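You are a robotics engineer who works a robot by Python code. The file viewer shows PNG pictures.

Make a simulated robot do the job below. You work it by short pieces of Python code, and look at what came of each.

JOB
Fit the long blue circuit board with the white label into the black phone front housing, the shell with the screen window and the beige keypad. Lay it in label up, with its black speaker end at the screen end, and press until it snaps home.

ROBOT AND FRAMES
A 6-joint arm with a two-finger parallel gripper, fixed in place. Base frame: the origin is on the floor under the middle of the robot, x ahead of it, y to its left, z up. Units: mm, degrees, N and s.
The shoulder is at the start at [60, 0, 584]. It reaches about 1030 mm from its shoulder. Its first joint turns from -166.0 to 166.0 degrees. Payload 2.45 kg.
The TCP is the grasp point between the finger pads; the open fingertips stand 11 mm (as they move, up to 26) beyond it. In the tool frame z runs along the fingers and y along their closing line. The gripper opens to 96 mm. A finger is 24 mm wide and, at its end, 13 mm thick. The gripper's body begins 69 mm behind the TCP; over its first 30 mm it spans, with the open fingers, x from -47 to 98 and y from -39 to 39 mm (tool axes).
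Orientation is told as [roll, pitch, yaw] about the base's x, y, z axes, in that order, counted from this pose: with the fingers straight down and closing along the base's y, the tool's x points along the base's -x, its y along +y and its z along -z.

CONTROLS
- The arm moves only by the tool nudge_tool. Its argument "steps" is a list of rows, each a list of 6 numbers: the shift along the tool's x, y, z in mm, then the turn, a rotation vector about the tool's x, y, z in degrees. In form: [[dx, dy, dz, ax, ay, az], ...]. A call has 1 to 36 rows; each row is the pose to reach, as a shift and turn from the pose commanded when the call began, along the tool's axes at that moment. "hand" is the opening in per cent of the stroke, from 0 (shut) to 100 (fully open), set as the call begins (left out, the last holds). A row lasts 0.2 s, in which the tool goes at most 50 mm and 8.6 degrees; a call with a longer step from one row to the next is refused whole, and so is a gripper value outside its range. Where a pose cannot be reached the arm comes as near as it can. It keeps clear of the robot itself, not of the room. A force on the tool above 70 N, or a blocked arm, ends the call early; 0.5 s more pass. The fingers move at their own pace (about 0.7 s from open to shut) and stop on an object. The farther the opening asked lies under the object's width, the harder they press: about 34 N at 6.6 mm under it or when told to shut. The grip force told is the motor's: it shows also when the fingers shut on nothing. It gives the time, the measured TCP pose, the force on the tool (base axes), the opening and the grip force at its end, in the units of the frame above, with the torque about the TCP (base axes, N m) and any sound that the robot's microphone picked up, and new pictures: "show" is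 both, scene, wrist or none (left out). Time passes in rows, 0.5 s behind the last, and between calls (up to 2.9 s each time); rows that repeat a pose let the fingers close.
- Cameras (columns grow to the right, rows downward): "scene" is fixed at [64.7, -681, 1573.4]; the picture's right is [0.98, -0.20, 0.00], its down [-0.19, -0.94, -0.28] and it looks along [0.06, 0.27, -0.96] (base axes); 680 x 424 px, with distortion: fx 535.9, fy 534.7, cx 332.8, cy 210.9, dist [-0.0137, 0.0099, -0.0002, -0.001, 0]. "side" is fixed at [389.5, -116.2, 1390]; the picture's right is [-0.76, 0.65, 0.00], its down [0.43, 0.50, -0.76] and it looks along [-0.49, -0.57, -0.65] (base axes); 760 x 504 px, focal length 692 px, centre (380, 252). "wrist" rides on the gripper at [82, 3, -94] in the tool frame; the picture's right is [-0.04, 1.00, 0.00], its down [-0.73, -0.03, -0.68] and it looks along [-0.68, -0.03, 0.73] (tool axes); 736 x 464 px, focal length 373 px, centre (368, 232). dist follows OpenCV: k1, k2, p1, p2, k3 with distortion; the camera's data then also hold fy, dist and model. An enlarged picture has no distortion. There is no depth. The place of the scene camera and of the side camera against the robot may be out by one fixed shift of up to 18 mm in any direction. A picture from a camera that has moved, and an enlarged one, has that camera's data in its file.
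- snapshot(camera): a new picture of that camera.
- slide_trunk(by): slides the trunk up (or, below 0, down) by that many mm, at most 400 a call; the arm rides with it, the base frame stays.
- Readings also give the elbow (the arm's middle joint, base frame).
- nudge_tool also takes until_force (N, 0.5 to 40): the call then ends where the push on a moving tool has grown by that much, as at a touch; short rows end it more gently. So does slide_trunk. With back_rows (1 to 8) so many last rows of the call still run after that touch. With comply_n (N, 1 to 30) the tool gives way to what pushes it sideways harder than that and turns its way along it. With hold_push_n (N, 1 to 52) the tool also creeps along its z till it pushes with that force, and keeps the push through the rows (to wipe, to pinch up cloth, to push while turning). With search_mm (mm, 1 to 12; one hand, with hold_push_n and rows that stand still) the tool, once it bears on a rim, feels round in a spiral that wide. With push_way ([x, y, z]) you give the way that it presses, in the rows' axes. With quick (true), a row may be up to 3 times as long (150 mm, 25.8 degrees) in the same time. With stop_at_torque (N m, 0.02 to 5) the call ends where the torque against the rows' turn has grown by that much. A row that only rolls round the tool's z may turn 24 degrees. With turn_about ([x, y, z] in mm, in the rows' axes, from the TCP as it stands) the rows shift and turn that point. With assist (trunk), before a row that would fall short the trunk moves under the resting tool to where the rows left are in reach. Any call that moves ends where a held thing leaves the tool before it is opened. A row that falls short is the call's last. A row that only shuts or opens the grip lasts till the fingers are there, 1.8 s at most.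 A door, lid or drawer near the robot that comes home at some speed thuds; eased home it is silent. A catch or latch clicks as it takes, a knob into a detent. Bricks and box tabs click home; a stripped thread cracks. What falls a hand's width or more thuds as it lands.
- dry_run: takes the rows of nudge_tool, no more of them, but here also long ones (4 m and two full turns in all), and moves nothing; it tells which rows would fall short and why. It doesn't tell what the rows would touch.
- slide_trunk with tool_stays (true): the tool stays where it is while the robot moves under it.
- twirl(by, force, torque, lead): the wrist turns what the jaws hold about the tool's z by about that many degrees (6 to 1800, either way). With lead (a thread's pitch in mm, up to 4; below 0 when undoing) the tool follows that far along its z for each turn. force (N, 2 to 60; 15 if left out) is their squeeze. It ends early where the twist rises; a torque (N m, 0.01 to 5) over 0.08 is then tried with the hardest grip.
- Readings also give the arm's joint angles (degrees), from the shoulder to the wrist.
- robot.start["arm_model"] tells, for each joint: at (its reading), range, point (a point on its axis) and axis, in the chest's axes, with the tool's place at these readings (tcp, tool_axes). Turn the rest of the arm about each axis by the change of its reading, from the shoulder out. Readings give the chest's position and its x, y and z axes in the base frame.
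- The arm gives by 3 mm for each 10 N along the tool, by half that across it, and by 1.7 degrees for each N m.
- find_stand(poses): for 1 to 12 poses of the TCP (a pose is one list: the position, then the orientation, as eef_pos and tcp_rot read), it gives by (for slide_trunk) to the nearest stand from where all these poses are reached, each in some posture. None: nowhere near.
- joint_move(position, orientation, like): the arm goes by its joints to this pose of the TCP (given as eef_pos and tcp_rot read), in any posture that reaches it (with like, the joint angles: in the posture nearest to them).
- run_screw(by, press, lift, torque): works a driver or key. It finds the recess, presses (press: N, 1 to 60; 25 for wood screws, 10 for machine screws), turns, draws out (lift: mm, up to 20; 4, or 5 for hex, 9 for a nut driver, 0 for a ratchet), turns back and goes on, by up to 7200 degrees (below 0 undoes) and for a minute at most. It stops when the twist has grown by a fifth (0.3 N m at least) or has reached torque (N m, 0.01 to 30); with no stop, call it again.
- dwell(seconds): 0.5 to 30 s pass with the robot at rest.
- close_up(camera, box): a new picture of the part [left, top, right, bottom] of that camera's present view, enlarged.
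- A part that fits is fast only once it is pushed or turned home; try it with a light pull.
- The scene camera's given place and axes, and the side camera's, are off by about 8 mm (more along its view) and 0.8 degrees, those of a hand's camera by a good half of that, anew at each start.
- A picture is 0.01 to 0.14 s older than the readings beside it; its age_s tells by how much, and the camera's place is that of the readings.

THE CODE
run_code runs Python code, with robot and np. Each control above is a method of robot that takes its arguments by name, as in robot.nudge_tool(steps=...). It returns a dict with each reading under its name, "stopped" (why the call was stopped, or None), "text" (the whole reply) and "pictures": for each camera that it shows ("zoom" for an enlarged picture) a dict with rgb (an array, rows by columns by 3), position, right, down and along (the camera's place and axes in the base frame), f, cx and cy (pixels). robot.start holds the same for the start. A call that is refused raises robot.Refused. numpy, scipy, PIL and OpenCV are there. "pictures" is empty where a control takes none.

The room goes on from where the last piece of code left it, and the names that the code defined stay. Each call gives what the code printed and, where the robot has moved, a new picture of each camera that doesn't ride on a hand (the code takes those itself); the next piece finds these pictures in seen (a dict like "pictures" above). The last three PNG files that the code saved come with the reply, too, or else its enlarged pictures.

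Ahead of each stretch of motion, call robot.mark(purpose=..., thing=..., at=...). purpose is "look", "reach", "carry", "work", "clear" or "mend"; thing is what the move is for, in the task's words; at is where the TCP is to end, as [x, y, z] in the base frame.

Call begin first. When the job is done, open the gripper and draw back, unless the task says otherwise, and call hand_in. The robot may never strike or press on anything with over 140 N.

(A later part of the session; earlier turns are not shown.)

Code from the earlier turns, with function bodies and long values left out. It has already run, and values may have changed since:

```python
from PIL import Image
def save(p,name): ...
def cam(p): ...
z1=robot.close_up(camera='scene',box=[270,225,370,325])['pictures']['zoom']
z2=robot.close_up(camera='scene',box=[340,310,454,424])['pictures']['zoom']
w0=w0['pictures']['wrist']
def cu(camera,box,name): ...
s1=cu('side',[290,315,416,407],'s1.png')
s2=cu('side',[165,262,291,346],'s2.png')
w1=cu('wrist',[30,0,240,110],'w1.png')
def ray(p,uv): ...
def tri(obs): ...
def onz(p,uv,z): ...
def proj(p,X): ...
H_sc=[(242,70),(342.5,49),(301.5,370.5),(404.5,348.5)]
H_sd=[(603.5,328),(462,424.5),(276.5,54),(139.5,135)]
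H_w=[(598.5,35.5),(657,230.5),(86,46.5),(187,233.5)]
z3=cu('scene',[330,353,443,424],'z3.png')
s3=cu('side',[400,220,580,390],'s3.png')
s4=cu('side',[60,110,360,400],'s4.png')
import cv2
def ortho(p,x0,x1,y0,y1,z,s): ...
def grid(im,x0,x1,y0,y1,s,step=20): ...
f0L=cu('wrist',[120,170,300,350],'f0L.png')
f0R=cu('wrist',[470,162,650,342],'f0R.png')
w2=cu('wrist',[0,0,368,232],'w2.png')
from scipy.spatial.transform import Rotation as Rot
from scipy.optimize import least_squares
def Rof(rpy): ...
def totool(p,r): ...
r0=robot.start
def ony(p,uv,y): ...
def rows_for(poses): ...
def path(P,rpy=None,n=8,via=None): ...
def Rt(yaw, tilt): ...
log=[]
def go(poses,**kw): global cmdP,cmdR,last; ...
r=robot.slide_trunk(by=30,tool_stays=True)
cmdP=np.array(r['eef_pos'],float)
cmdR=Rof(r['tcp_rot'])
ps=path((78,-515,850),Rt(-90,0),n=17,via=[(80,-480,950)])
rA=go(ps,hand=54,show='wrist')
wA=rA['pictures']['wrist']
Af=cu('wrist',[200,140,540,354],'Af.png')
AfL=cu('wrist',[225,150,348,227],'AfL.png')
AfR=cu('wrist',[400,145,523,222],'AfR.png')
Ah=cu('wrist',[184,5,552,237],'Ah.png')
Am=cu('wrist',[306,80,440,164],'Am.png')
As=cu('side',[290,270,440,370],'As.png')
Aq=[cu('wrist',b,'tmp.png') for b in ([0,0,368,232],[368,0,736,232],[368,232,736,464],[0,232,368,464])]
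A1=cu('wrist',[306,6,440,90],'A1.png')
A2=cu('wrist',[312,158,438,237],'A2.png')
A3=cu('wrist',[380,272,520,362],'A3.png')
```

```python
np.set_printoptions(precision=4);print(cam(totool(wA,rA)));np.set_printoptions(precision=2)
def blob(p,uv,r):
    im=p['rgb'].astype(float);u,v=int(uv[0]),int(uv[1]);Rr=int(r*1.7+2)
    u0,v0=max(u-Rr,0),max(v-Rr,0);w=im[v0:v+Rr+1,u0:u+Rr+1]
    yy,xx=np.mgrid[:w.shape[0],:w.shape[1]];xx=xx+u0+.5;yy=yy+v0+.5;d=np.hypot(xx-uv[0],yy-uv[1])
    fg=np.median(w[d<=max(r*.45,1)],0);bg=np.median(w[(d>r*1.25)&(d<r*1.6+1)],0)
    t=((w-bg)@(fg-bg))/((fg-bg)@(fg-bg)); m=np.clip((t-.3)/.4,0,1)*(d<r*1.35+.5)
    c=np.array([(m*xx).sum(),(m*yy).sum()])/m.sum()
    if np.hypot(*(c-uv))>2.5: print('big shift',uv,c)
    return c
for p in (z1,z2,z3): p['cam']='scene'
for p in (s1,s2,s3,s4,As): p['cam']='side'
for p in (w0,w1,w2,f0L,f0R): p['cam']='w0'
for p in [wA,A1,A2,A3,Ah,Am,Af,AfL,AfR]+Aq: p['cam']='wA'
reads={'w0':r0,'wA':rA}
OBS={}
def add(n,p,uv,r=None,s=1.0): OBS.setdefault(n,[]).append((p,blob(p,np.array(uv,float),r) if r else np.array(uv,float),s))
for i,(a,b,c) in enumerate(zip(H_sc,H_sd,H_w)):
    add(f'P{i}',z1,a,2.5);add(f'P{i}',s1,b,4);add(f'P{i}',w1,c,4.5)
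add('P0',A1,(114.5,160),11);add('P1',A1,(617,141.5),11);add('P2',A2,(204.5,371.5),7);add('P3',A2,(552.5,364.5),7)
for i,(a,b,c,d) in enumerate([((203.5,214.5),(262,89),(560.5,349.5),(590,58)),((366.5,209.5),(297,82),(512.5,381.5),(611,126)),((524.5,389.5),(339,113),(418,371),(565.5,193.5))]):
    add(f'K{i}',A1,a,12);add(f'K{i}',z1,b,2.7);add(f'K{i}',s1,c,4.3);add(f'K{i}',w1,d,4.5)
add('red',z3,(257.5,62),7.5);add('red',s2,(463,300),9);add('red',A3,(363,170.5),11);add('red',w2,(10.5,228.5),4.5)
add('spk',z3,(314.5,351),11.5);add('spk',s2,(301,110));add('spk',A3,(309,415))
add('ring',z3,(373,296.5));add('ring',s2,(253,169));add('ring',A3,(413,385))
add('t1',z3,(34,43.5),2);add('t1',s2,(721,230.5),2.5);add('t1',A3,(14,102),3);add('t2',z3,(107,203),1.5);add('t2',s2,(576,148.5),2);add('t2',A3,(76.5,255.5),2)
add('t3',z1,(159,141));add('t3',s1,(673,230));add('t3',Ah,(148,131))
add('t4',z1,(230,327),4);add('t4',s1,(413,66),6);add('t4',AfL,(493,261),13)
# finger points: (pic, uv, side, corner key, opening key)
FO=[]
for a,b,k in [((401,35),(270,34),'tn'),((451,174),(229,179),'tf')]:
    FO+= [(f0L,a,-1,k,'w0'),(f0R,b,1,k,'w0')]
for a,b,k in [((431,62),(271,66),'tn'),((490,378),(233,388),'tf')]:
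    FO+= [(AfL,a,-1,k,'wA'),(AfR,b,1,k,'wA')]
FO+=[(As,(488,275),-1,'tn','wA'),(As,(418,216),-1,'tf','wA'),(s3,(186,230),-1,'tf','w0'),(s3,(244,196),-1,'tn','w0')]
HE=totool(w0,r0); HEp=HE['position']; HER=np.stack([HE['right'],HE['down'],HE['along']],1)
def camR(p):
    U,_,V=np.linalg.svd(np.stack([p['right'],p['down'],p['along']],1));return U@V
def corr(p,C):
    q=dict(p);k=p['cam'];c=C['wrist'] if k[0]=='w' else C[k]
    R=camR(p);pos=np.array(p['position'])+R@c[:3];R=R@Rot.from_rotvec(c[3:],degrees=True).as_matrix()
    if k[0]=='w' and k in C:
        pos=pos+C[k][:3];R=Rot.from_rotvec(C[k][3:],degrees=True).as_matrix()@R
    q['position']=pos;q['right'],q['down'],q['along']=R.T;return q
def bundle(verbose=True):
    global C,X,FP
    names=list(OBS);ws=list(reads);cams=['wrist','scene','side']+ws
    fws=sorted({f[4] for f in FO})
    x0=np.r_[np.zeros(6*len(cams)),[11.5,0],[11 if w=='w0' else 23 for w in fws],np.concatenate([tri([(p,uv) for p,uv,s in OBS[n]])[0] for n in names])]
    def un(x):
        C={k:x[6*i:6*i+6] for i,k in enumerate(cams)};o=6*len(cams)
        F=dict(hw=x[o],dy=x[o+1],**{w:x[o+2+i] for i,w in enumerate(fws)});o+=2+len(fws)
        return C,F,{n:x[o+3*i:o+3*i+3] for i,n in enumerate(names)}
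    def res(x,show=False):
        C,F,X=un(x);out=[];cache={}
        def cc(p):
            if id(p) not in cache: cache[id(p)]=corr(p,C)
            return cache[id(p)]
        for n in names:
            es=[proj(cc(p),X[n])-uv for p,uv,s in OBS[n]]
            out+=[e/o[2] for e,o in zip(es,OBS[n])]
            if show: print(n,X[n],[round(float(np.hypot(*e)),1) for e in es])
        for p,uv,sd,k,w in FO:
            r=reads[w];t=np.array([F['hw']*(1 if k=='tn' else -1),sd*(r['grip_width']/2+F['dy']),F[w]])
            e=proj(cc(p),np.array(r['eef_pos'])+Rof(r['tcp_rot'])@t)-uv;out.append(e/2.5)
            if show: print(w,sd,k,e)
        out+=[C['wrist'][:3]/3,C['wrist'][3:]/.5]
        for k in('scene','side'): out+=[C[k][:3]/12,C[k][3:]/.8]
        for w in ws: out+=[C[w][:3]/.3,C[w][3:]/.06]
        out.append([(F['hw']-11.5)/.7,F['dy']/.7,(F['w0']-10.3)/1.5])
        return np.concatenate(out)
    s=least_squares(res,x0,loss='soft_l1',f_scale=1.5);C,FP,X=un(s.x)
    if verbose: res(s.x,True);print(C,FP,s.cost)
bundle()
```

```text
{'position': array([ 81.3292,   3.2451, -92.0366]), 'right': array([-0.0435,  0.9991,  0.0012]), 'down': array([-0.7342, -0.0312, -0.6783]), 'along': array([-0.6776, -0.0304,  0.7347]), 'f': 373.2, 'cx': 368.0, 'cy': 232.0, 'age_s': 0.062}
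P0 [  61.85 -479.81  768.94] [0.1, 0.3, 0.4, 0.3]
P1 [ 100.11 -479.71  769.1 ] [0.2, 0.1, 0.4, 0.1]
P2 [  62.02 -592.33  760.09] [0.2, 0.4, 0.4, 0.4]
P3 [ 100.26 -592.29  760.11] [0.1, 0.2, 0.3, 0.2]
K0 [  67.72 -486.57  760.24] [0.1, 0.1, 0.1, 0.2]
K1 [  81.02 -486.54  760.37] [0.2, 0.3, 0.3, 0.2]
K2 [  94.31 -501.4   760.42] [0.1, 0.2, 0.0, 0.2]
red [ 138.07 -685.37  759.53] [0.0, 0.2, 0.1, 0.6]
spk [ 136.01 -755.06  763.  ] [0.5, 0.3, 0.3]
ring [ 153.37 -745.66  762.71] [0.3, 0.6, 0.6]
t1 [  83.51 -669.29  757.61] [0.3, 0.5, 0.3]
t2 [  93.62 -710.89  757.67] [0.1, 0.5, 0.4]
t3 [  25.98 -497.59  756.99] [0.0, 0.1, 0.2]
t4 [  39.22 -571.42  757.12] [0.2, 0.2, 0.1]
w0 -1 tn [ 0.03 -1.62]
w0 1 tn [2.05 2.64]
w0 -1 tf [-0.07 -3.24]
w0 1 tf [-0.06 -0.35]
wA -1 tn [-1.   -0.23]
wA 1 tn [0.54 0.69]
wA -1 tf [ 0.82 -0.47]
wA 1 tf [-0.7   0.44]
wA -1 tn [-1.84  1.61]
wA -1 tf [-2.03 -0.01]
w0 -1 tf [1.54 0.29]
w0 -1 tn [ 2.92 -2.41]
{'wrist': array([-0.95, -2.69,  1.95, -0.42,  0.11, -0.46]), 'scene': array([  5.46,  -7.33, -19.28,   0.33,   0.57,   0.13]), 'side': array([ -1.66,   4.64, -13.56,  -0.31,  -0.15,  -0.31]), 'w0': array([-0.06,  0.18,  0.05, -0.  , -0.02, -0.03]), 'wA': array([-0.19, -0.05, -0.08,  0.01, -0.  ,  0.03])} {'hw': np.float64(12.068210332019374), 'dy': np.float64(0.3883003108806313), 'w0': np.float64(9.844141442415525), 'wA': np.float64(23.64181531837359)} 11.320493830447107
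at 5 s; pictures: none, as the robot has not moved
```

```python
def ticks(im,x0,x1,y0,y1,s,step=5):
    im=im.copy()
    for x in range(int(np.ceil(x0/step)*step),int(x1),step):
        u=int((x-x0)*s)
        if x%(2*step)==0: cv2.putText(im,str(x),(u-8,12),0,.4,(255,255,0),1)
        for y in range(int(np.ceil(y0/step)*step),int(y1),step):
            v=int((y1-y)*s); cv2.circle(im,(u,v),1,(0,255,0),-1)
    for y in range(int(np.ceil(y0/step/2)*step*2),int(y1),2*step): cv2.putText(im,str(y),(2,int((y1-y)*s)+4),0,.4,(255,255,0),1)
    return im
def gam(im,g=.55): return (255*(im/255.)**g).astype(np.uint8)
bx=(50,112,-604,-468)
ims=[ticks(gam(ortho(corr(p,C),*bx,767,6)),*bx,6) for p in (Ah,s1,w1,z1)]
Image.fromarray(np.hstack(ims)).save('o1.png')
bx=(105,180,-775,-645)
ims=[ticks(gam(ortho(corr(p,C),*bx,759.4,6),.7),*bx,6) for p in (A3,s2,z2)]
Image.fromarray(np.hstack(ims)).save('o2.png')
Image.fromarray(cv2.resize(gam(s1['rgb']),None,fx=2,fy=2,interpolation=cv2.INTER_CUBIC)).save('o3.png')
```

```text
at 5 s; pictures: o1.png, o2.png, o3.png
```

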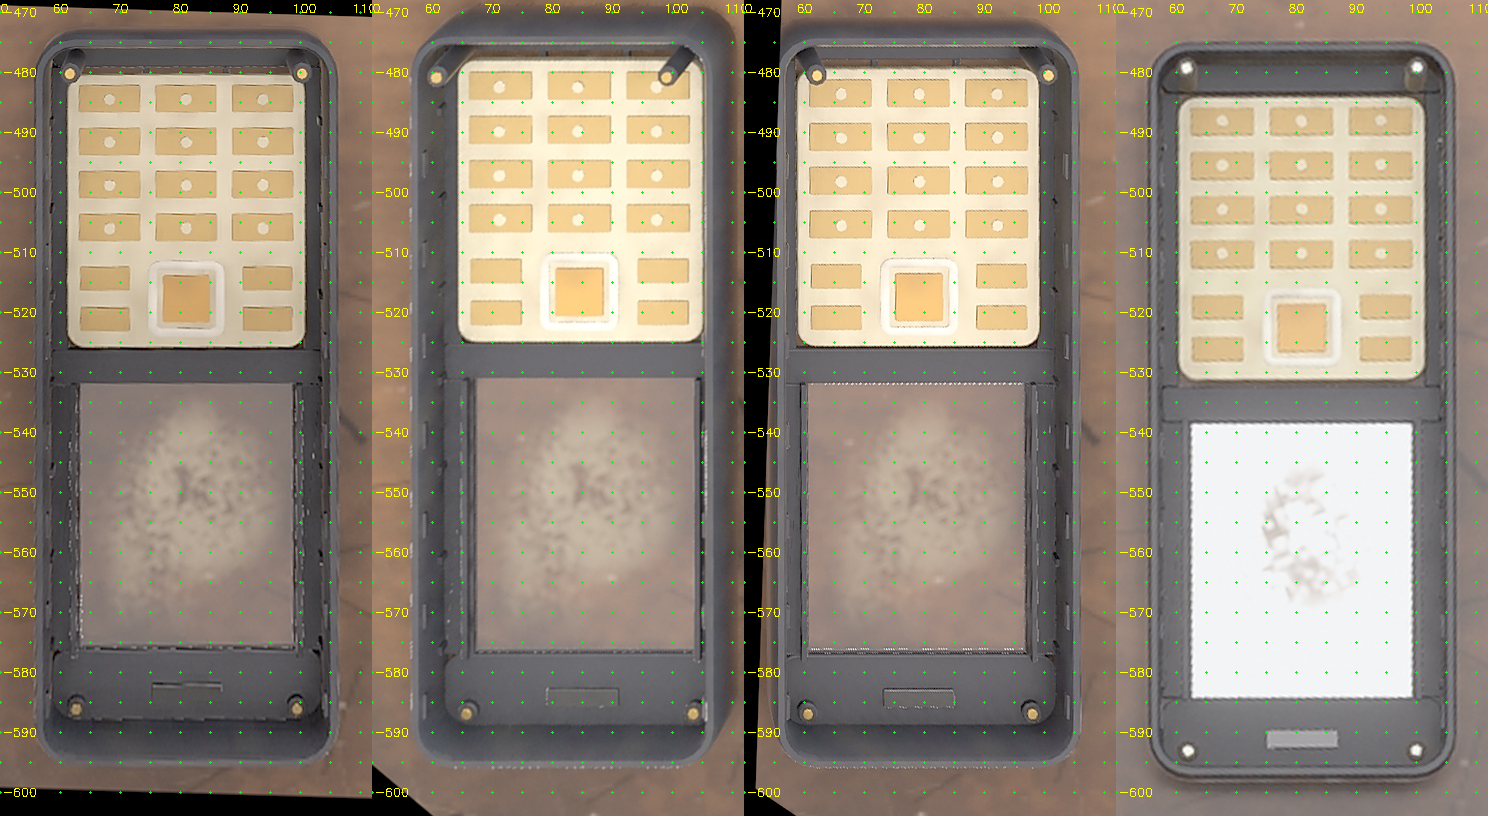

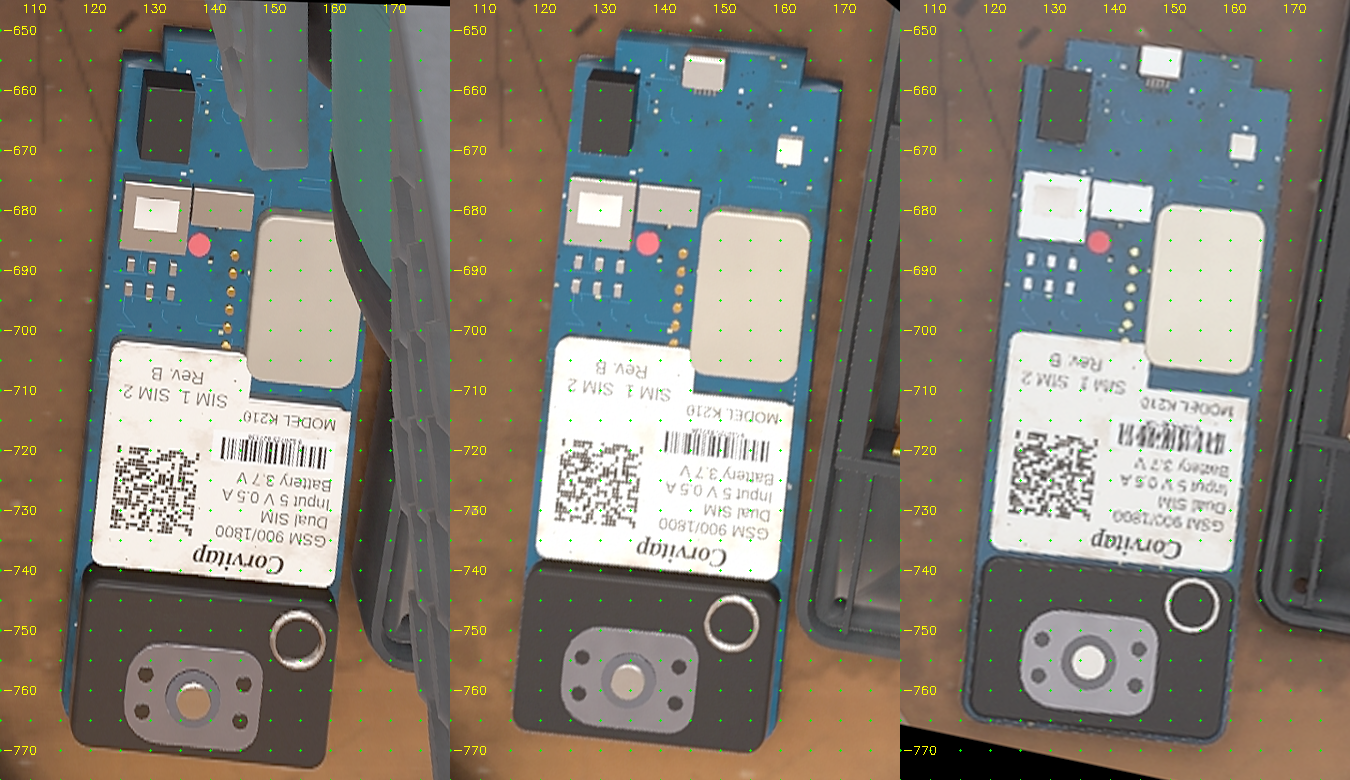

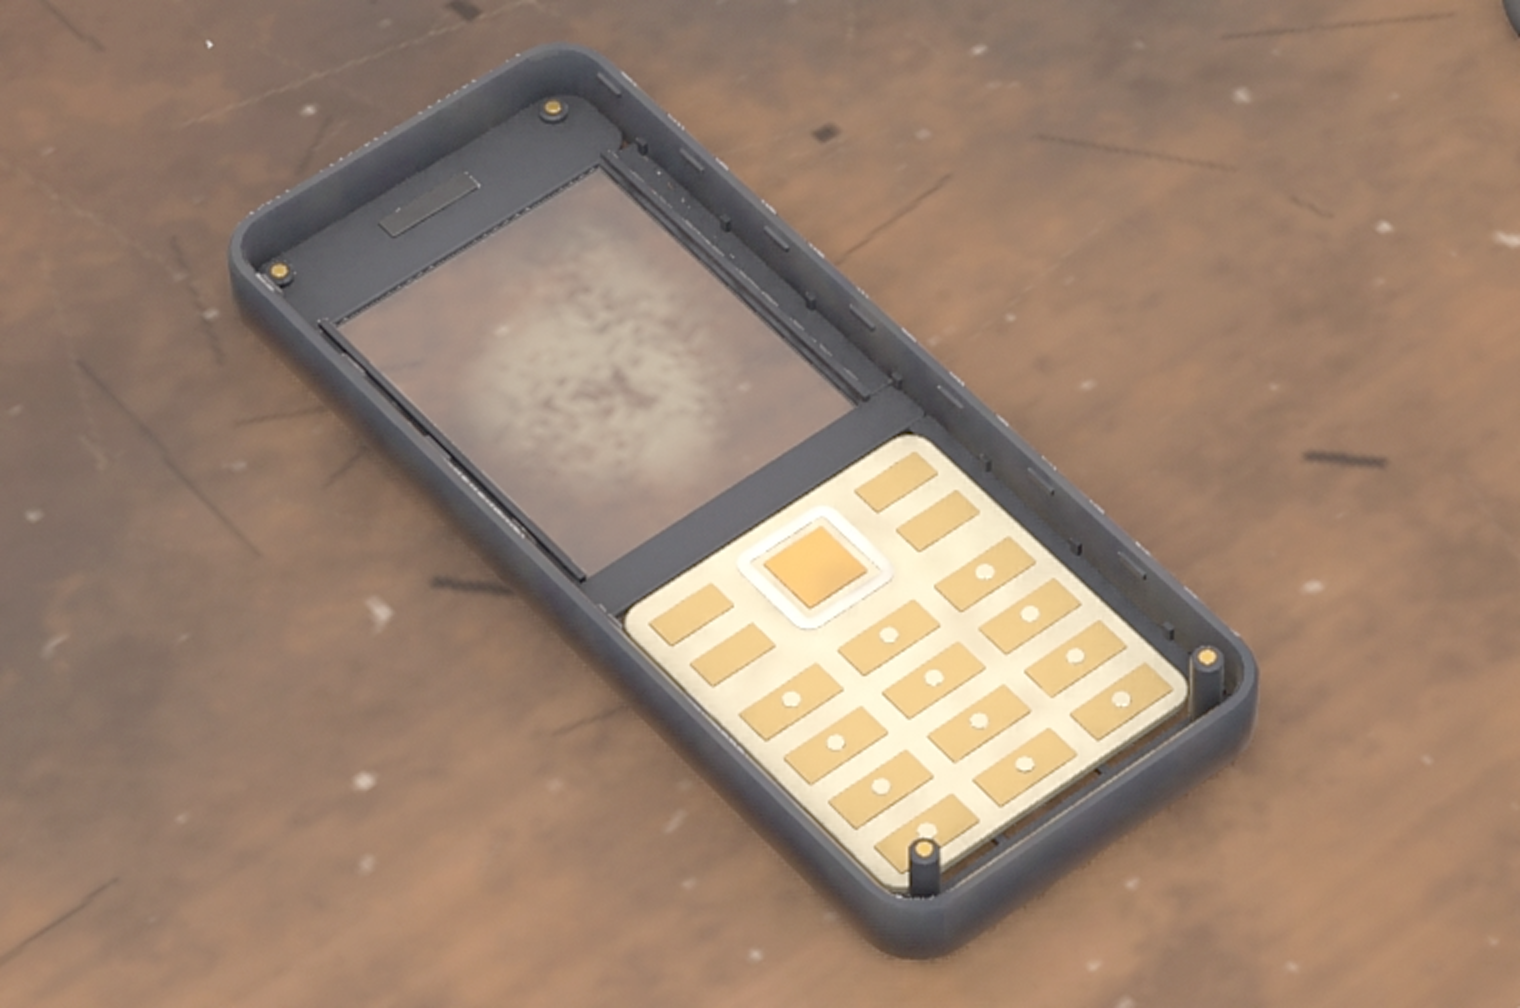

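```python
robot.mark(purpose='reach',thing='blue circuit board',at=[141,-683,825])
rB=go(path((141,-683,825),Rt(-95.6,10),n=11,via=[(125,-600,845)]),show='wrist')
wB=rB['pictures']['wrist'];save(wB,'wB.png');print(cam(wB))
np.set_printoptions(precision=4);print(cam(totool(wB,rB)));np.set_printoptions(precision=2)
```

```text
time_s: 7.3
eef_pos: [140.3, -683.4, 826.0]
tcp_rot: [-0.1, -9.8, -95.4]
ft_force: [0.6, 0.2, -0.3]
ft_torque: [0.0, -0.03, 0.0]
grip_width: 50.9
grasp_force: 0.1
joint angles: [82.5, 37.8, 0.0, 38.9, -2.3, 93.6, 12.6]
elbow: [96.5, -283.8, 919.5]
joints allow a turn about the tool's z of: [160.0, -180.0]
trunk travel left (down, up): [-149.0, 1.0]
chest position: [-1.0, -0.0, 614.1]
chest axes: [[1.0, 0.0, 0.0], [0.0, 1.0, 0.0003], [0.0, -0.0003, 1.0]]
{'position': array([ 154.4, -586.7,  902.7]), 'right': array([ 0.99, -0.13,  0.01]), 'down': array([-0.09, -0.6 ,  0.79]), 'along': array([-0.1 , -0.79, -0.61]), 'f': 373.2, 'cx': 368.0, 'cy': 232.0, 'age_s': 0.082}
{'position': array([ 83.1185,   4.7762, -92.2013]), 'right': array([-0.0393,  0.9993, -0.0015]), 'down': array([-0.7329, -0.0298, -0.6796]), 'along': array([-0.6791, -0.0256,  0.7335]), 'f': 373.2, 'cx': 368.0, 'cy': 232.0, 'age_s': 0.082}
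at 7 s; pictures: scene, side, wB.png
```

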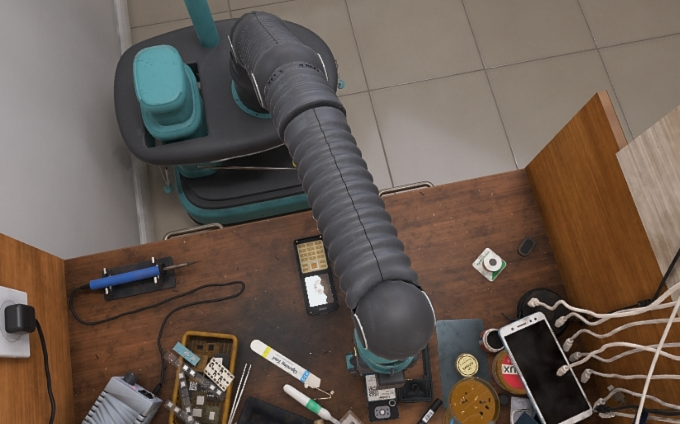

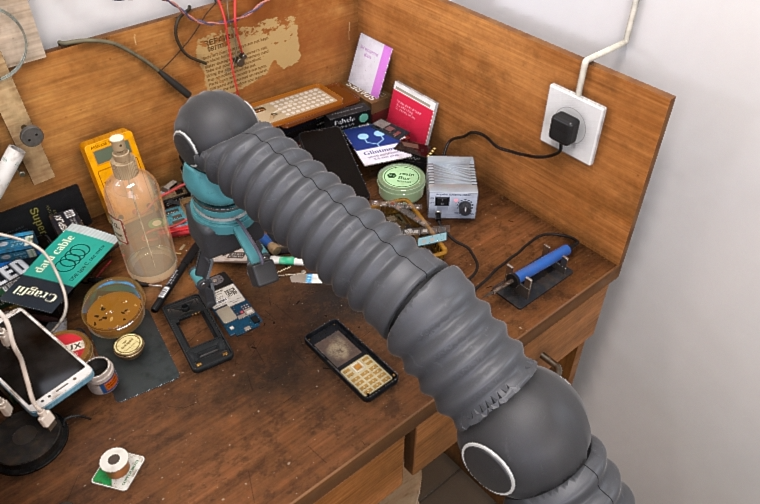

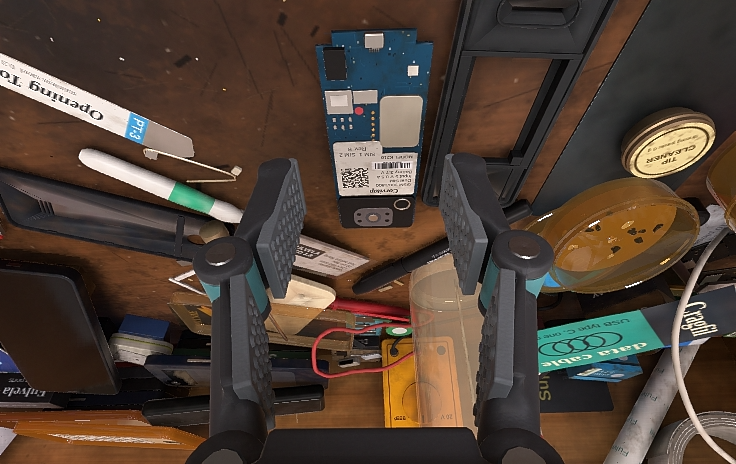

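```python
Bq=[cu('wrist',b,'tmp.png') for b in ([0,0,368,232],[368,0,736,232],[368,232,736,464],[0,232,368,464])]
Bh=cu('wrist',[190,15,558,247],'Bh.png')
B1=cu('wrist',[295,22,460,126],'B1.png')
B2=cu('wrist',[295,135,460,239],'B2.png')
Bs=cu('side',[150,245,290,340],'Bs.png')
```

```text
tmp.png (464, 736, 3) 746.4 736.0 464.0
tmp.png (464, 736, 3) 746.4 0.0 464.0
tmp.png (464, 736, 3) 746.4 0.0 0.0
tmp.png (464, 736, 3) 746.4 736.0 0.0
Bh.png (464, 736, 3) 746.4 356.0 434.0
B1.png (464, 736, 3) 1664.7 325.6 936.8
B2.png (464, 736, 3) 1664.7 325.6 432.7
Bs.png (504, 760, 3) 3673.2 1228.8 37.1
at 7 s; pictures: B1.png, B2.png, Bs.png
```

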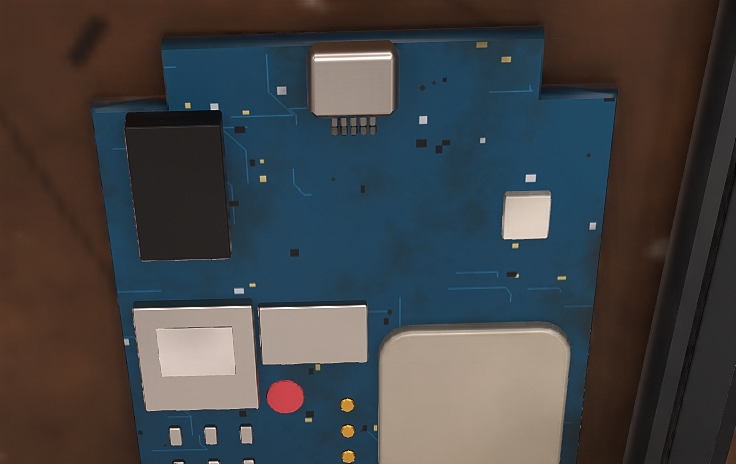

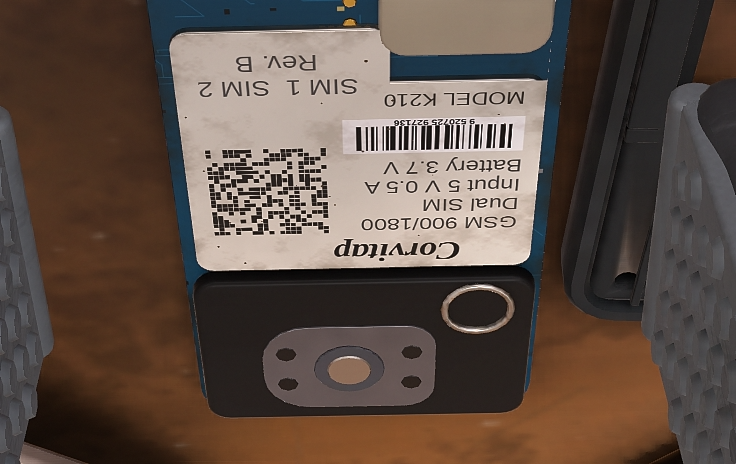

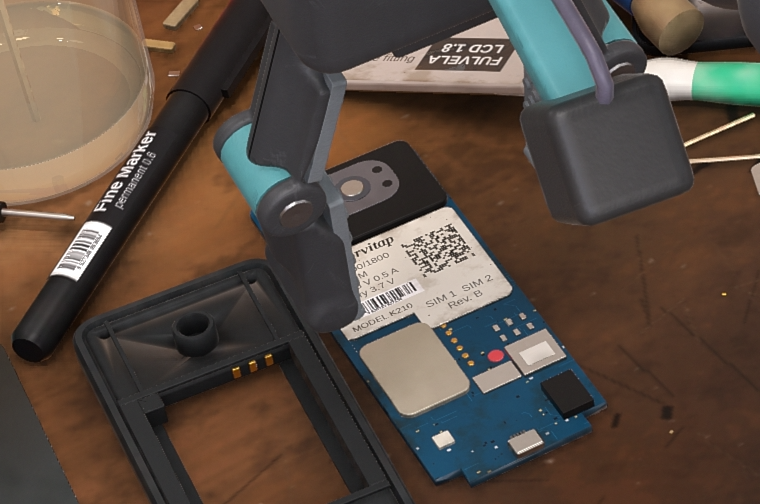

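```python
for p in [wB,B1,B2,Bh]+Bq: p['cam']='wB'
Bs['cam']='side';reads['wB']=rB
add('red',B1,(285,396.5),17);add('spk',B2,(349,370));add('ring',B2,(477.5,307.5))
for i,(a,b,c,d) in enumerate([((286,354),(268,403),(341,105),(280,342)),((288,384),(263,421),(329,90),(283.5,368)),((412,352),(357,407),(272,133),(345,334.5)),((411,381),(349,425),(260,118),(348.5,361))]):
    add(f'h{i}',B2,a,9);add(f'h{i}',A3,b,6.5);add(f'h{i}',s2,c,5.5);add(f'h{i}',z3,d,5)
for i,(a,b,c,d) in enumerate([((348,405),(399,177),(435,308.5),(281.5,63))]):
    add(f'g{i}',B1,a,7);add(f'g{i}',A3,b,4);add(f'g{i}',s2,c,3.5);add(f'g{i}',z3,d,3)
add('sq',B1,(526.5,217));add('sq',s2,(403,394));add('sq',z2,(297.5,146));add('sq',w2,(78.5,276.5))
for n in('t1','t2'):
    uv=proj(corr(Bq[0],C),X[n]);print(n,uv)
for n in ('red','spk','h0'): print(n,[proj(corr(p,C),X.get(n,X['spk']))-uv for p,uv,s in OBS[n] if p['cam']=='wB'])
save(Bq[0],'o1.png')
```

```text
t1 [456.39 187.38]
t2 [563.49 328.58]
red [array([ 9.76, 16.42])]
spk [array([5.47, 8.39])]
h0 [array([68.45, 23.77])]
at 7 s; pictures: o1.png
```

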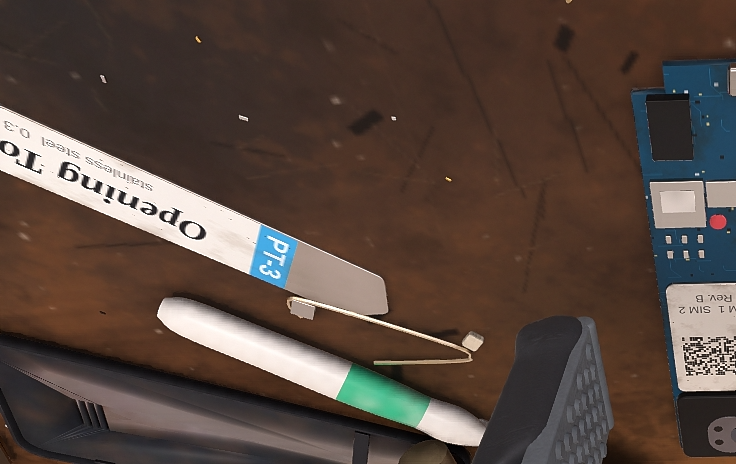

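```python
add('t1',Bq[0],(448.5,179.5),2.5)
def bright(p,uv,R=7):
    g=cv2.GaussianBlur(p['rgb'].astype(float).sum(2),(0,0),.8);u,v=int(uv[0]),int(uv[1])
    if not(R<u<g.shape[1]-R and R<v<g.shape[0]-R): return None
    w=g[v-R:v+R+1,u-R:u+R+1];j,i=np.unravel_index(w.argmax(),w.shape)
    if w.max()-np.median(w)<60 or min(i,j)==0 or max(i,j)==2*R: return None
    return np.array([u-R+i+.5,v-R+j+.5])
off=X['t1']-onz(corr(Bq[0],C),(448.5,179.5),757.6)
for k,uv in enumerate([(393.5,118.5),(243.5,118),(198,39.5),(103,79)]):
    P=onz(corr(Bq[0],C),uv,757.6)+off;got=[]
    for p in (Af,As,s4,z2,w2):
        b=bright(p,proj(corr(p,C),P))
        if b is not None: got.append((p,b))
    print(P,[(p['cam'],b) for p,b in got])
    if len(got)>=2:
        add(f'u{k}',Bq[0],uv,3)
        for p,b in got: add(f'u{k}',p,b,1.8)
FO+=[(dict(AfL,cam='wB',**{k:wB[k] for k in('position','right','down','along')}),uv,sd,k,'wB') for p,uv,sd,k,w in [] ]
wp={'w0':w0,'wA':wA,'wB':wB}
def toolpose(p,C):
    q=corr(p,C);Rc=camR(q);T=C['T']
    R=Rc@HER0.T@Rot.from_rotvec(T[3:],degrees=True).as_matrix()
    return q['position']-R@(np.array([82,3,-93.])+T[:3]),R
HER0=camR(HE)
def bundle(verbose=True):
    global C,X,FP
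    names=list(OBS);ws=list(reads);cams=['wrist','scene','side','T']+ws
    fws=sorted({f[4] for f in FO})
    x0=np.r_[np.concatenate([C.get(k,np.zeros(6)) for k in cams]),[12,0],[11 if w=='w0' else 23 for w in fws],np.concatenate([tri([(corr(p,C),uv) for p,uv,s in OBS[n]])[0] for n in names])]
    def un(x):
        C={k:x[6*i:6*i+6] for i,k in enumerate(cams)};o=6*len(cams)
        F=dict(hw=x[o],dy=x[o+1],**{w:x[o+2+i] for i,w in enumerate(fws)});o+=2+len(fws)
        return C,F,{n:x[o+3*i:o+3*i+3] for i,n in enumerate(names)}
    def res(x,show=False):
        C,F,X=un(x);out=[];cache={}
        def cc(p):
            if id(p) not in cache: cache[id(p)]=corr(p,C)
            return cache[id(p)]
        for n in names:
            es=[proj(cc(p),X[n])-uv for p,uv,s in OBS[n]]
            out+=[e/o[2]/.6 for e,o in zip(es,OBS[n])]
            if show: print(n,X[n],[round(float(np.hypot(*e)),1) for e in es])
        TP={w:toolpose(wp[w],C) for w in ws}
        for w in ws:
            e1=TP[w][0]-reads[w]['eef_pos'];e2=Rot.from_matrix(TP[w][1]@Rof(reads[w]['tcp_rot']).T).as_rotvec(degrees=True)
            out+=[e1/.8,e2/.2]
            if show: print(w,'tool',TP[w][0],'-read',e1,e2)
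        for p,uv,sd,k,w in FO:
            r=reads[w];t=np.array([F['hw']*(1 if k=='tn' else -1),sd*(r['grip_width']/2+F['dy']),F[w]])
            e=proj(cc(p),TP[w][0]+TP[w][1]@t)-uv;out.append(e/2.5)
        out+=[C['wrist'][:3]/3,C['wrist'][3:]/.5]
        for k in('scene','side'): out+=[C[k][:3]/12,C[k][3:]/.8]
        for w in ws: out+=[C[w][:3]/.7,C[w][3:]/.15]
        out.append([(F['hw']-11.7)/.5,F['dy']/.5,(F['w0']-10.3)/1.5])
        return np.concatenate(out)
    s=least_squares(res,x0,loss='soft_l1',f_scale=1.5,x_scale='jac',max_nfev=60);C,FP,X=un(s.x)
    if verbose: res(s.x,True);print(C,FP,s.cost)
bundle()
```

```text
[  78.53 -655.39  757.61] [('wA', array([378.5, 304.5])), ('side', array([ 23.5, 174.5])), ('side', array([511.5, 338.5])), ('scene', array([ 91.5, 154.5]))]
[  49.54 -651.58  757.61] [('wA', array([295.5, 299.5])), ('side', array([123.5, 131.5])), ('side', array([546.5, 323.5])), ('scene', array([ 19.5, 159.5]))]
[  50.85 -637.1   757.61] [('wA', array([294.5, 271.5])), ('side', array([153.5, 163.5])), ('side', array([556.5, 334.5])), ('scene', array([ 16.5, 123.5]))]
[  28.34 -641.29  757.61] [('wA', array([230.5, 280.5])), ('side', array([577.5, 318.5]))]
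P0 [  61.14 -479.3   771.01] [0.1, 0.1, 0.1, 0.1]
P1 [  99.1  -479.33  771.  ] [0.3, 0.1, 0.1, 0.1]
P2 [  61.01 -590.83  762.09] [0.0, 0.2, 0.3, 0.1]
P3 [  98.94 -590.88  762.08] [0.1, 0.3, 0.3, 0.1]
K0 [  66.94 -486.01  762.37] [0.0, 0.1, 0.1, 0.1]
K1 [  80.12 -486.02  762.44] [0.1, 0.3, 0.2, 0.2]
K2 [  93.28 -500.8   762.44] [0.2, 0.2, 0.2, 0.2]
red [ 136.19 -683.22  761.35] [0.3, 0.2, 0.3, 0.6, 0.3]
spk [ 134.01 -752.24  764.68] [0.4, 0.6, 0.6, 0.4]
ring [ 151.15 -742.91  764.29] [0.2, 0.9, 0.8, 0.7]
t1 [  82.14 -667.06  759.55] [0.3, 0.1, 0.2, 0.1]
t2 [  92.05 -708.33  759.51] [0.1, 0.2, 0.1]
t3 [  25.53 -496.8   759.31] [0.2, 0.1, 0.2]
t4 [  38.49 -569.97  759.29] [0.1, 0.3, 0.1]
h0 [ 126.45 -748.41  764.47] [0.1, 0.2, 0.2, 0.0]
h1 [ 125.83 -754.41  764.45] [0.1, 0.1, 0.2, 0.1]
h2 [ 142.35 -750.06  764.46] [0.1, 0.1, 0.4, 0.0]
h3 [ 141.73 -756.02  764.46] [0.1, 0.2, 0.2, 0.0]
g0 [ 142.05 -684.75  761.68] [0.2, 0.2, 0.5, 0.1]
sq [ 159.89 -667.52  762.08] [0.2, 0.5, 0.4, 0.1]
u0 [  77.25 -653.32  759.48] [0.1, 0.1, 0.2, 0.3, 0.1]
u1 [  48.53 -649.48  759.52] [0.2, 0.1, 0.4, 0.4, 0.2]
u2 [  49.82 -635.21  759.54] [0.3, 0.1, 0.3, 0.4, 0.2]
u3 [  27.57 -639.19  759.44] [0.1, 0.1, 0.4]
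w0 tool [  82.23 -359.02  979.56] -read [ 0.53 -0.82  0.16] [-0.04 -0.01  0.1 ]
wA tool [  78.56 -515.66  850.98] -read [-0.94 -0.06 -0.02] [ 0.04  0.06 -0.1 ]
wB tool [ 141.32 -683.1   825.86] -read [ 1.02  0.3  -0.14] [-0.05 -0.07  0.01]
{'wrist': array([-1.64, -1.66,  2.28, -0.26, -0.01, -0.32]), 'scene': array([  5.13,  -7.8 , -13.32,   0.33,   0.52,   0.29]), 'side': array([-4.84,  6.06, -8.38, -0.18,  0.14, -0.37]), 'T': array([-0.23, -0.92,  3.5 , -0.15,  0.27,  0.11]), 'w0': array([-0.01,  0.32, -0.46,  0.04, -0.03, -0.01]), 'wA': array([-0.22,  0.58,  0.3 , -0.01,  0.02,  0.09]), 'wB': array([-0.23, -0.57,  0.09,  0.02,  0.03, -0.06])} {'hw': np.float64(12.047029383566747), 'dy': np.float64(0.3628351234910542), 'w0': np.float64(10.048873813454351), 'wA': np.float64(22.981181505204823)} 19.529988672997725
at 7 s; pictures: none, as the robot has not moved
```

```python
def boardframe():
    d=X['h2']+X['h3']-X['h0']-X['h1'];a=np.degrees(np.arctan2(d[1],d[0]))
    o=(X['h2']+X['h3']+X['h0']+X['h1'])/4;o[2]=X['red'][2]
    return o,a
Bo,Ba=boardframe();BR=Rot.from_euler('z',Ba,degrees=True).as_matrix();print(Bo,Ba)
def inframe(p,o,R):
    q=dict(p);q['position']=R.T@(p['position']-o)
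    for k in('right','down','along'): q[k]=R.T@p[k]
    return q
bx=(-50,50,-35,110)
ims=[ticks(gam(ortho(inframe(corr(p,C),Bo,BR),*bx,0,5),.6),*bx,5) for p in (Bh,s2,z2)]
Image.fromarray(np.hstack(ims)).save('o1.png')
bx=(-30,40,-20,20)
ims=[ticks(gam(ortho(inframe(corr(p,C),Bo,BR),*bx,z,10),.6),*bx,10) for p,z in ((B2,0),(z3,0),(B2,3),(z3,3))]
Image.fromarray(np.vstack([np.hstack(ims[:2]),np.hstack(ims[2:])])).save('o2.png')
bx=(-30,30,80,105)
Image.fromarray(ticks(gam(ortho(inframe(corr(B1,C),Bo,BR),*bx,0,15),.6),*bx,15)).save('o3.png')
```

```text
[ 134.09 -752.22  761.35] -5.84868088210569
at 7 s; pictures: o1.png, o2.png, o3.png
```

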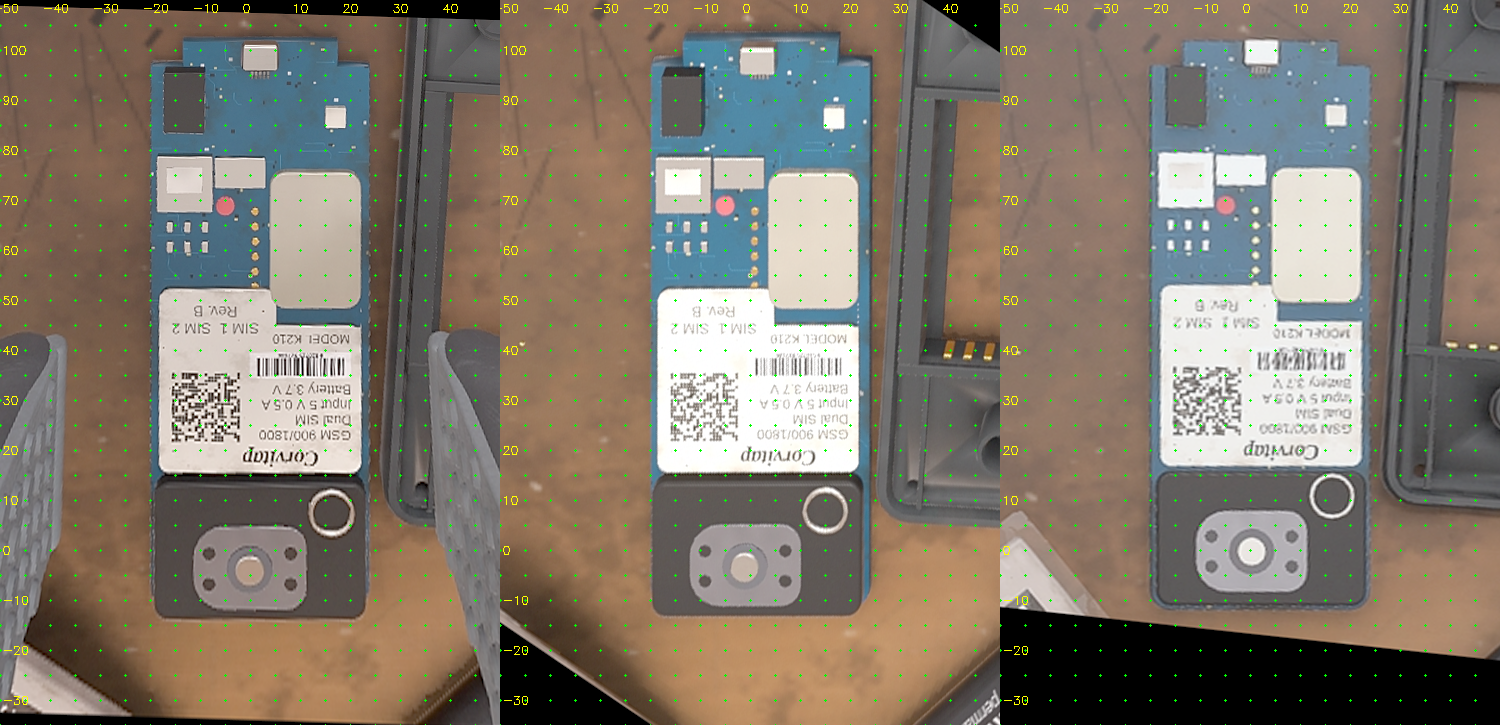

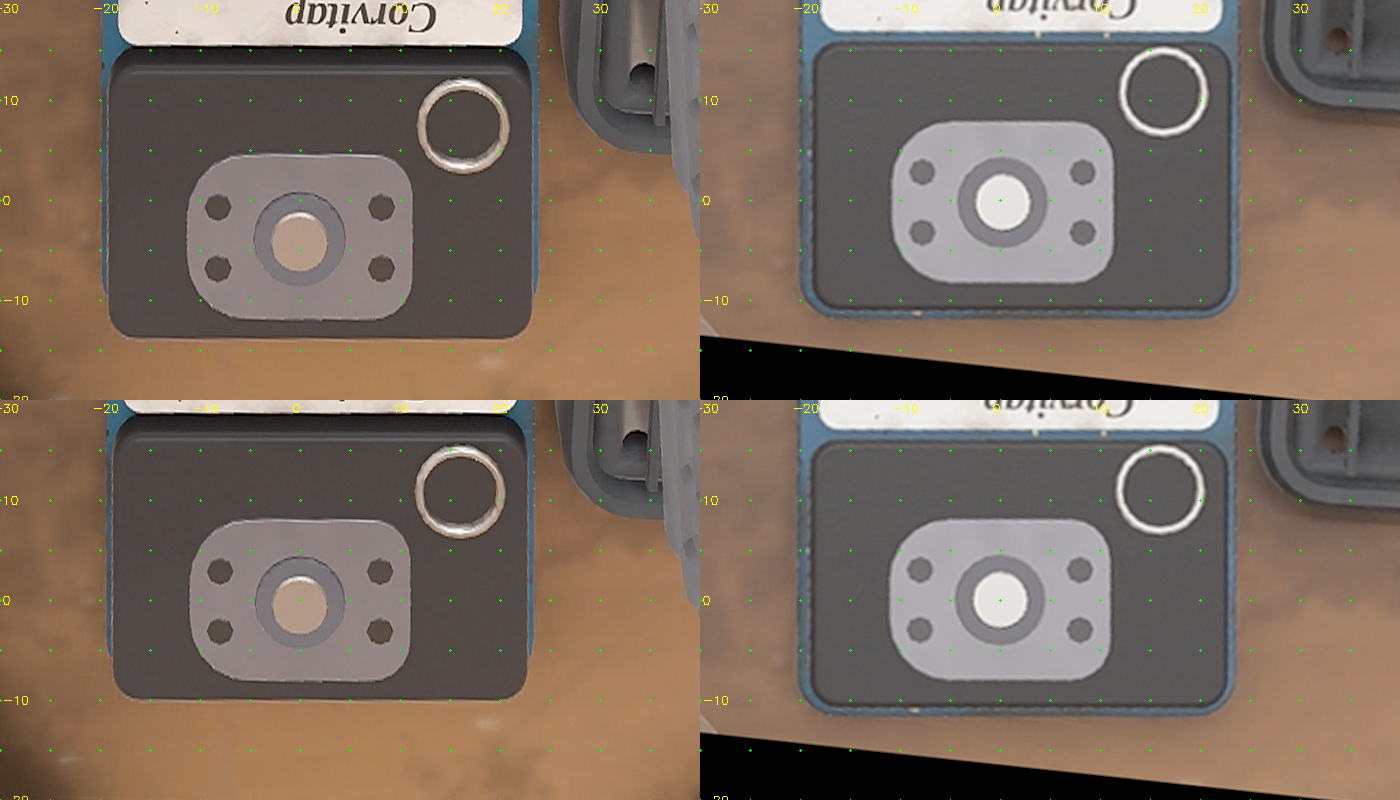

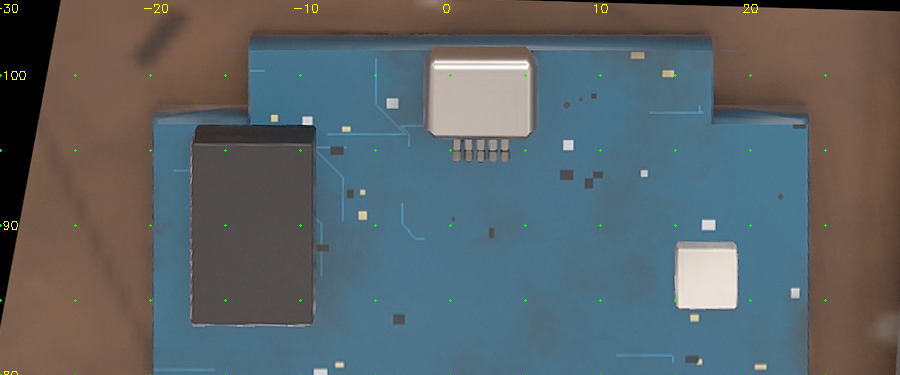

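```python
def crop(p,u0,v0,u1,v1,k):
    q=dict(p);q['rgb']=cv2.resize(p['rgb'][v0:v1,u0:u1],None,fx=k,fy=k,interpolation=cv2.INTER_CUBIC)
    q['f']=p['f']*k;q['cx']=(p['cx']-u0)*k;q['cy']=(p['cy']-v0)*k;return q
pk1=cu('wrist',[275,215,398,292],'pk1.png');pk1['cam']='wB'
pk2=cu('scene',[290,353,403,424],'pk2.png');pk2['cam']='scene'
c1=crop(s4,335,205,485,305,5);c2=crop(Aq[2],0,205,150,305,5)
Image.fromarray(np.vstack([c1['rgb'],c2['rgb']])).save('o1.png')
```

```text
pk1.png (464, 736, 3) 2233.2 556.5 103.3
pk2.png (423, 680, 3) 3170.0 257.9 -843.4
at 7 s; pictures: pk1.png, pk2.png, o1.png
```

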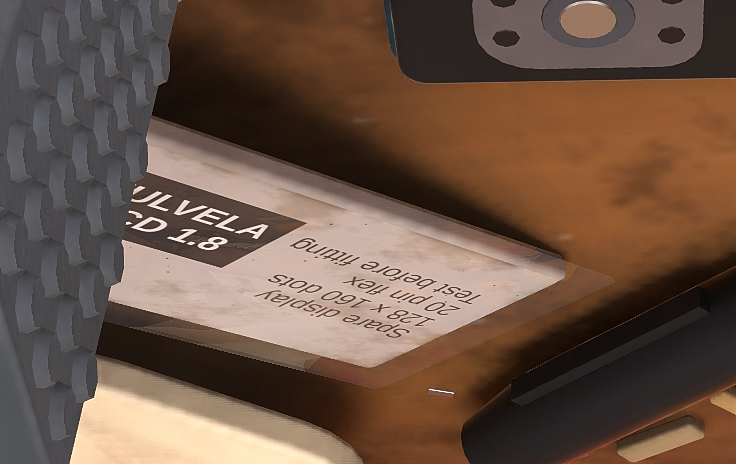

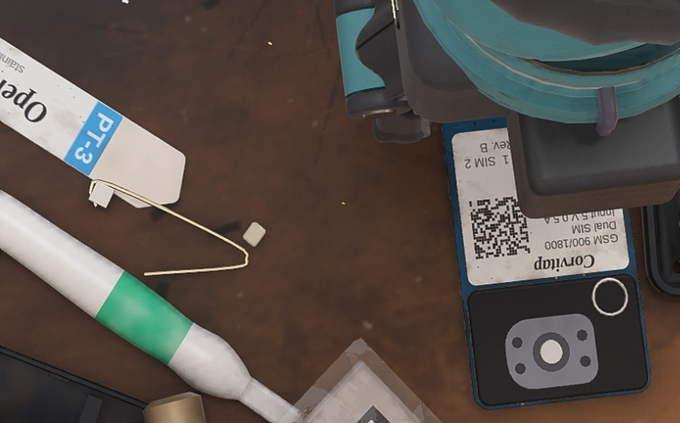

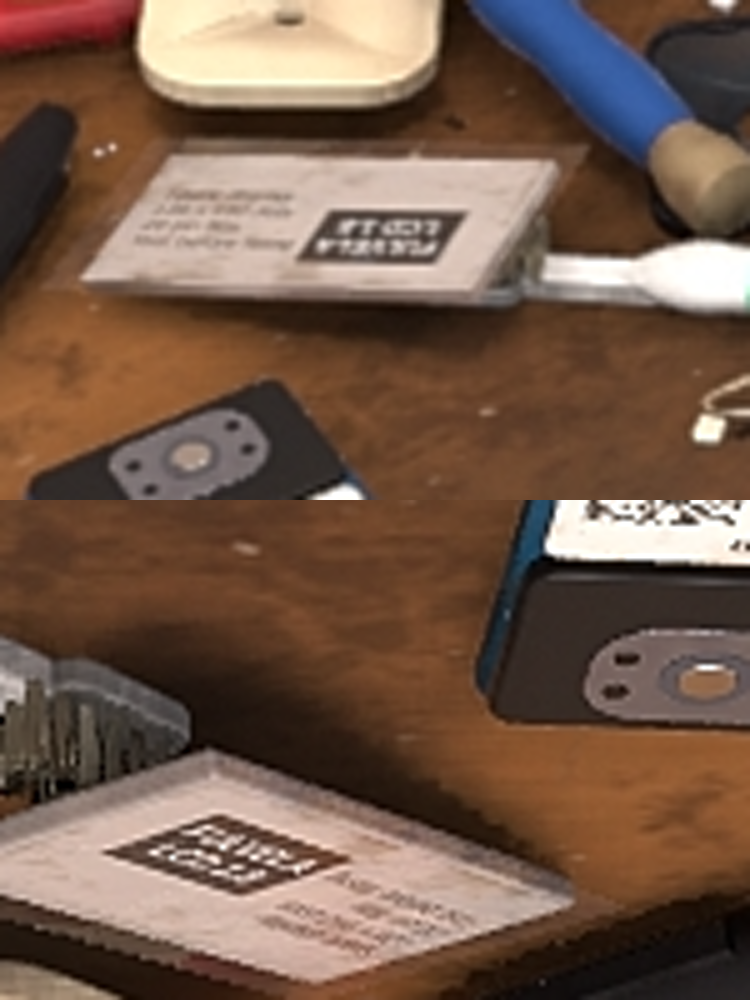

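```python
def triB(obs):
    x,e=tri([(corr(p,C),uv) for p,uv in obs]);print(BR.T@(x-Bo),e);return BR.T@(x-Bo)
pa=triB([(pk2,(362,362)),(c1,(482,290)),(c2,(210,277))])
pb=triB([(pk1,(562,280)),(c1,(80,279)),(c2,(570,405))])
fa=triB([(pk2,(360,338)),(c1,(503,300))]); fb=triB([(pk1,(616,280)),(c1,(45,288)),(c2,(625,407))])
for x in(-28,-31,-33,-35,-37):
    print(x,pa+(pb-pa)*(x-pa[0])/(pb[0]-pa[0]),fa+(fb-fa)*(x-fa[0])/(fb[0]-fa[0]))
def grasp(tilt,low=(2.3,6,-0.5),tip=24.0):
    R=Rt(-90+Ba,tilt);return Bo+BR@np.array(low)-R@np.array([12,0,tip]),R
for t in(14,15,16,18,20):
    g=grasp(t);print(t,g[0],robot.dry_run(steps=rows_for([(g[0]+[0,6,14],g[1]),g]))['text'])
```

```text
[-47.19   4.06  16.55] [0.71, 0.92, 0.25]
[ -3.69 -50.52   0.35] [0.2, 0.26, 0.07]
[-47.69   9.69  18.08] [1.29, 1.29]
[  2.12 -51.23   0.23] [0.21, 0.26, 0.13]
-28 [-28.   -20.02   9.4 ] [-28.   -14.39  11.02]
-31 [-31.   -16.25  10.52] [-31.   -10.72  12.1 ]
-33 [-33.   -13.74  11.26] [-33.    -8.28  12.82]
-35 [-35.   -11.23  12.01] [-35.    -5.83  13.53]
-37 [-37.    -8.72  12.75] [-37.    -3.38  14.25]
14 [ 136.39 -752.29  787.04] would fall short: row 1 (row 1: the arm is stretched; short by 4.0 mm and 0.0 degrees; another posture of the arm reaches the last pose; with assist the robot looks for a place from which the rows are in reach)
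15 [ 136.44 -751.84  787.13] every row is in reach
16 [ 136.49 -751.38  787.22] every row is in reach
18 [ 136.58 -750.46  787.38] every row is in reach
20 [ 136.68 -749.54  787.5 ] every row is in reach
at 7 s; pictures: scene, side
```

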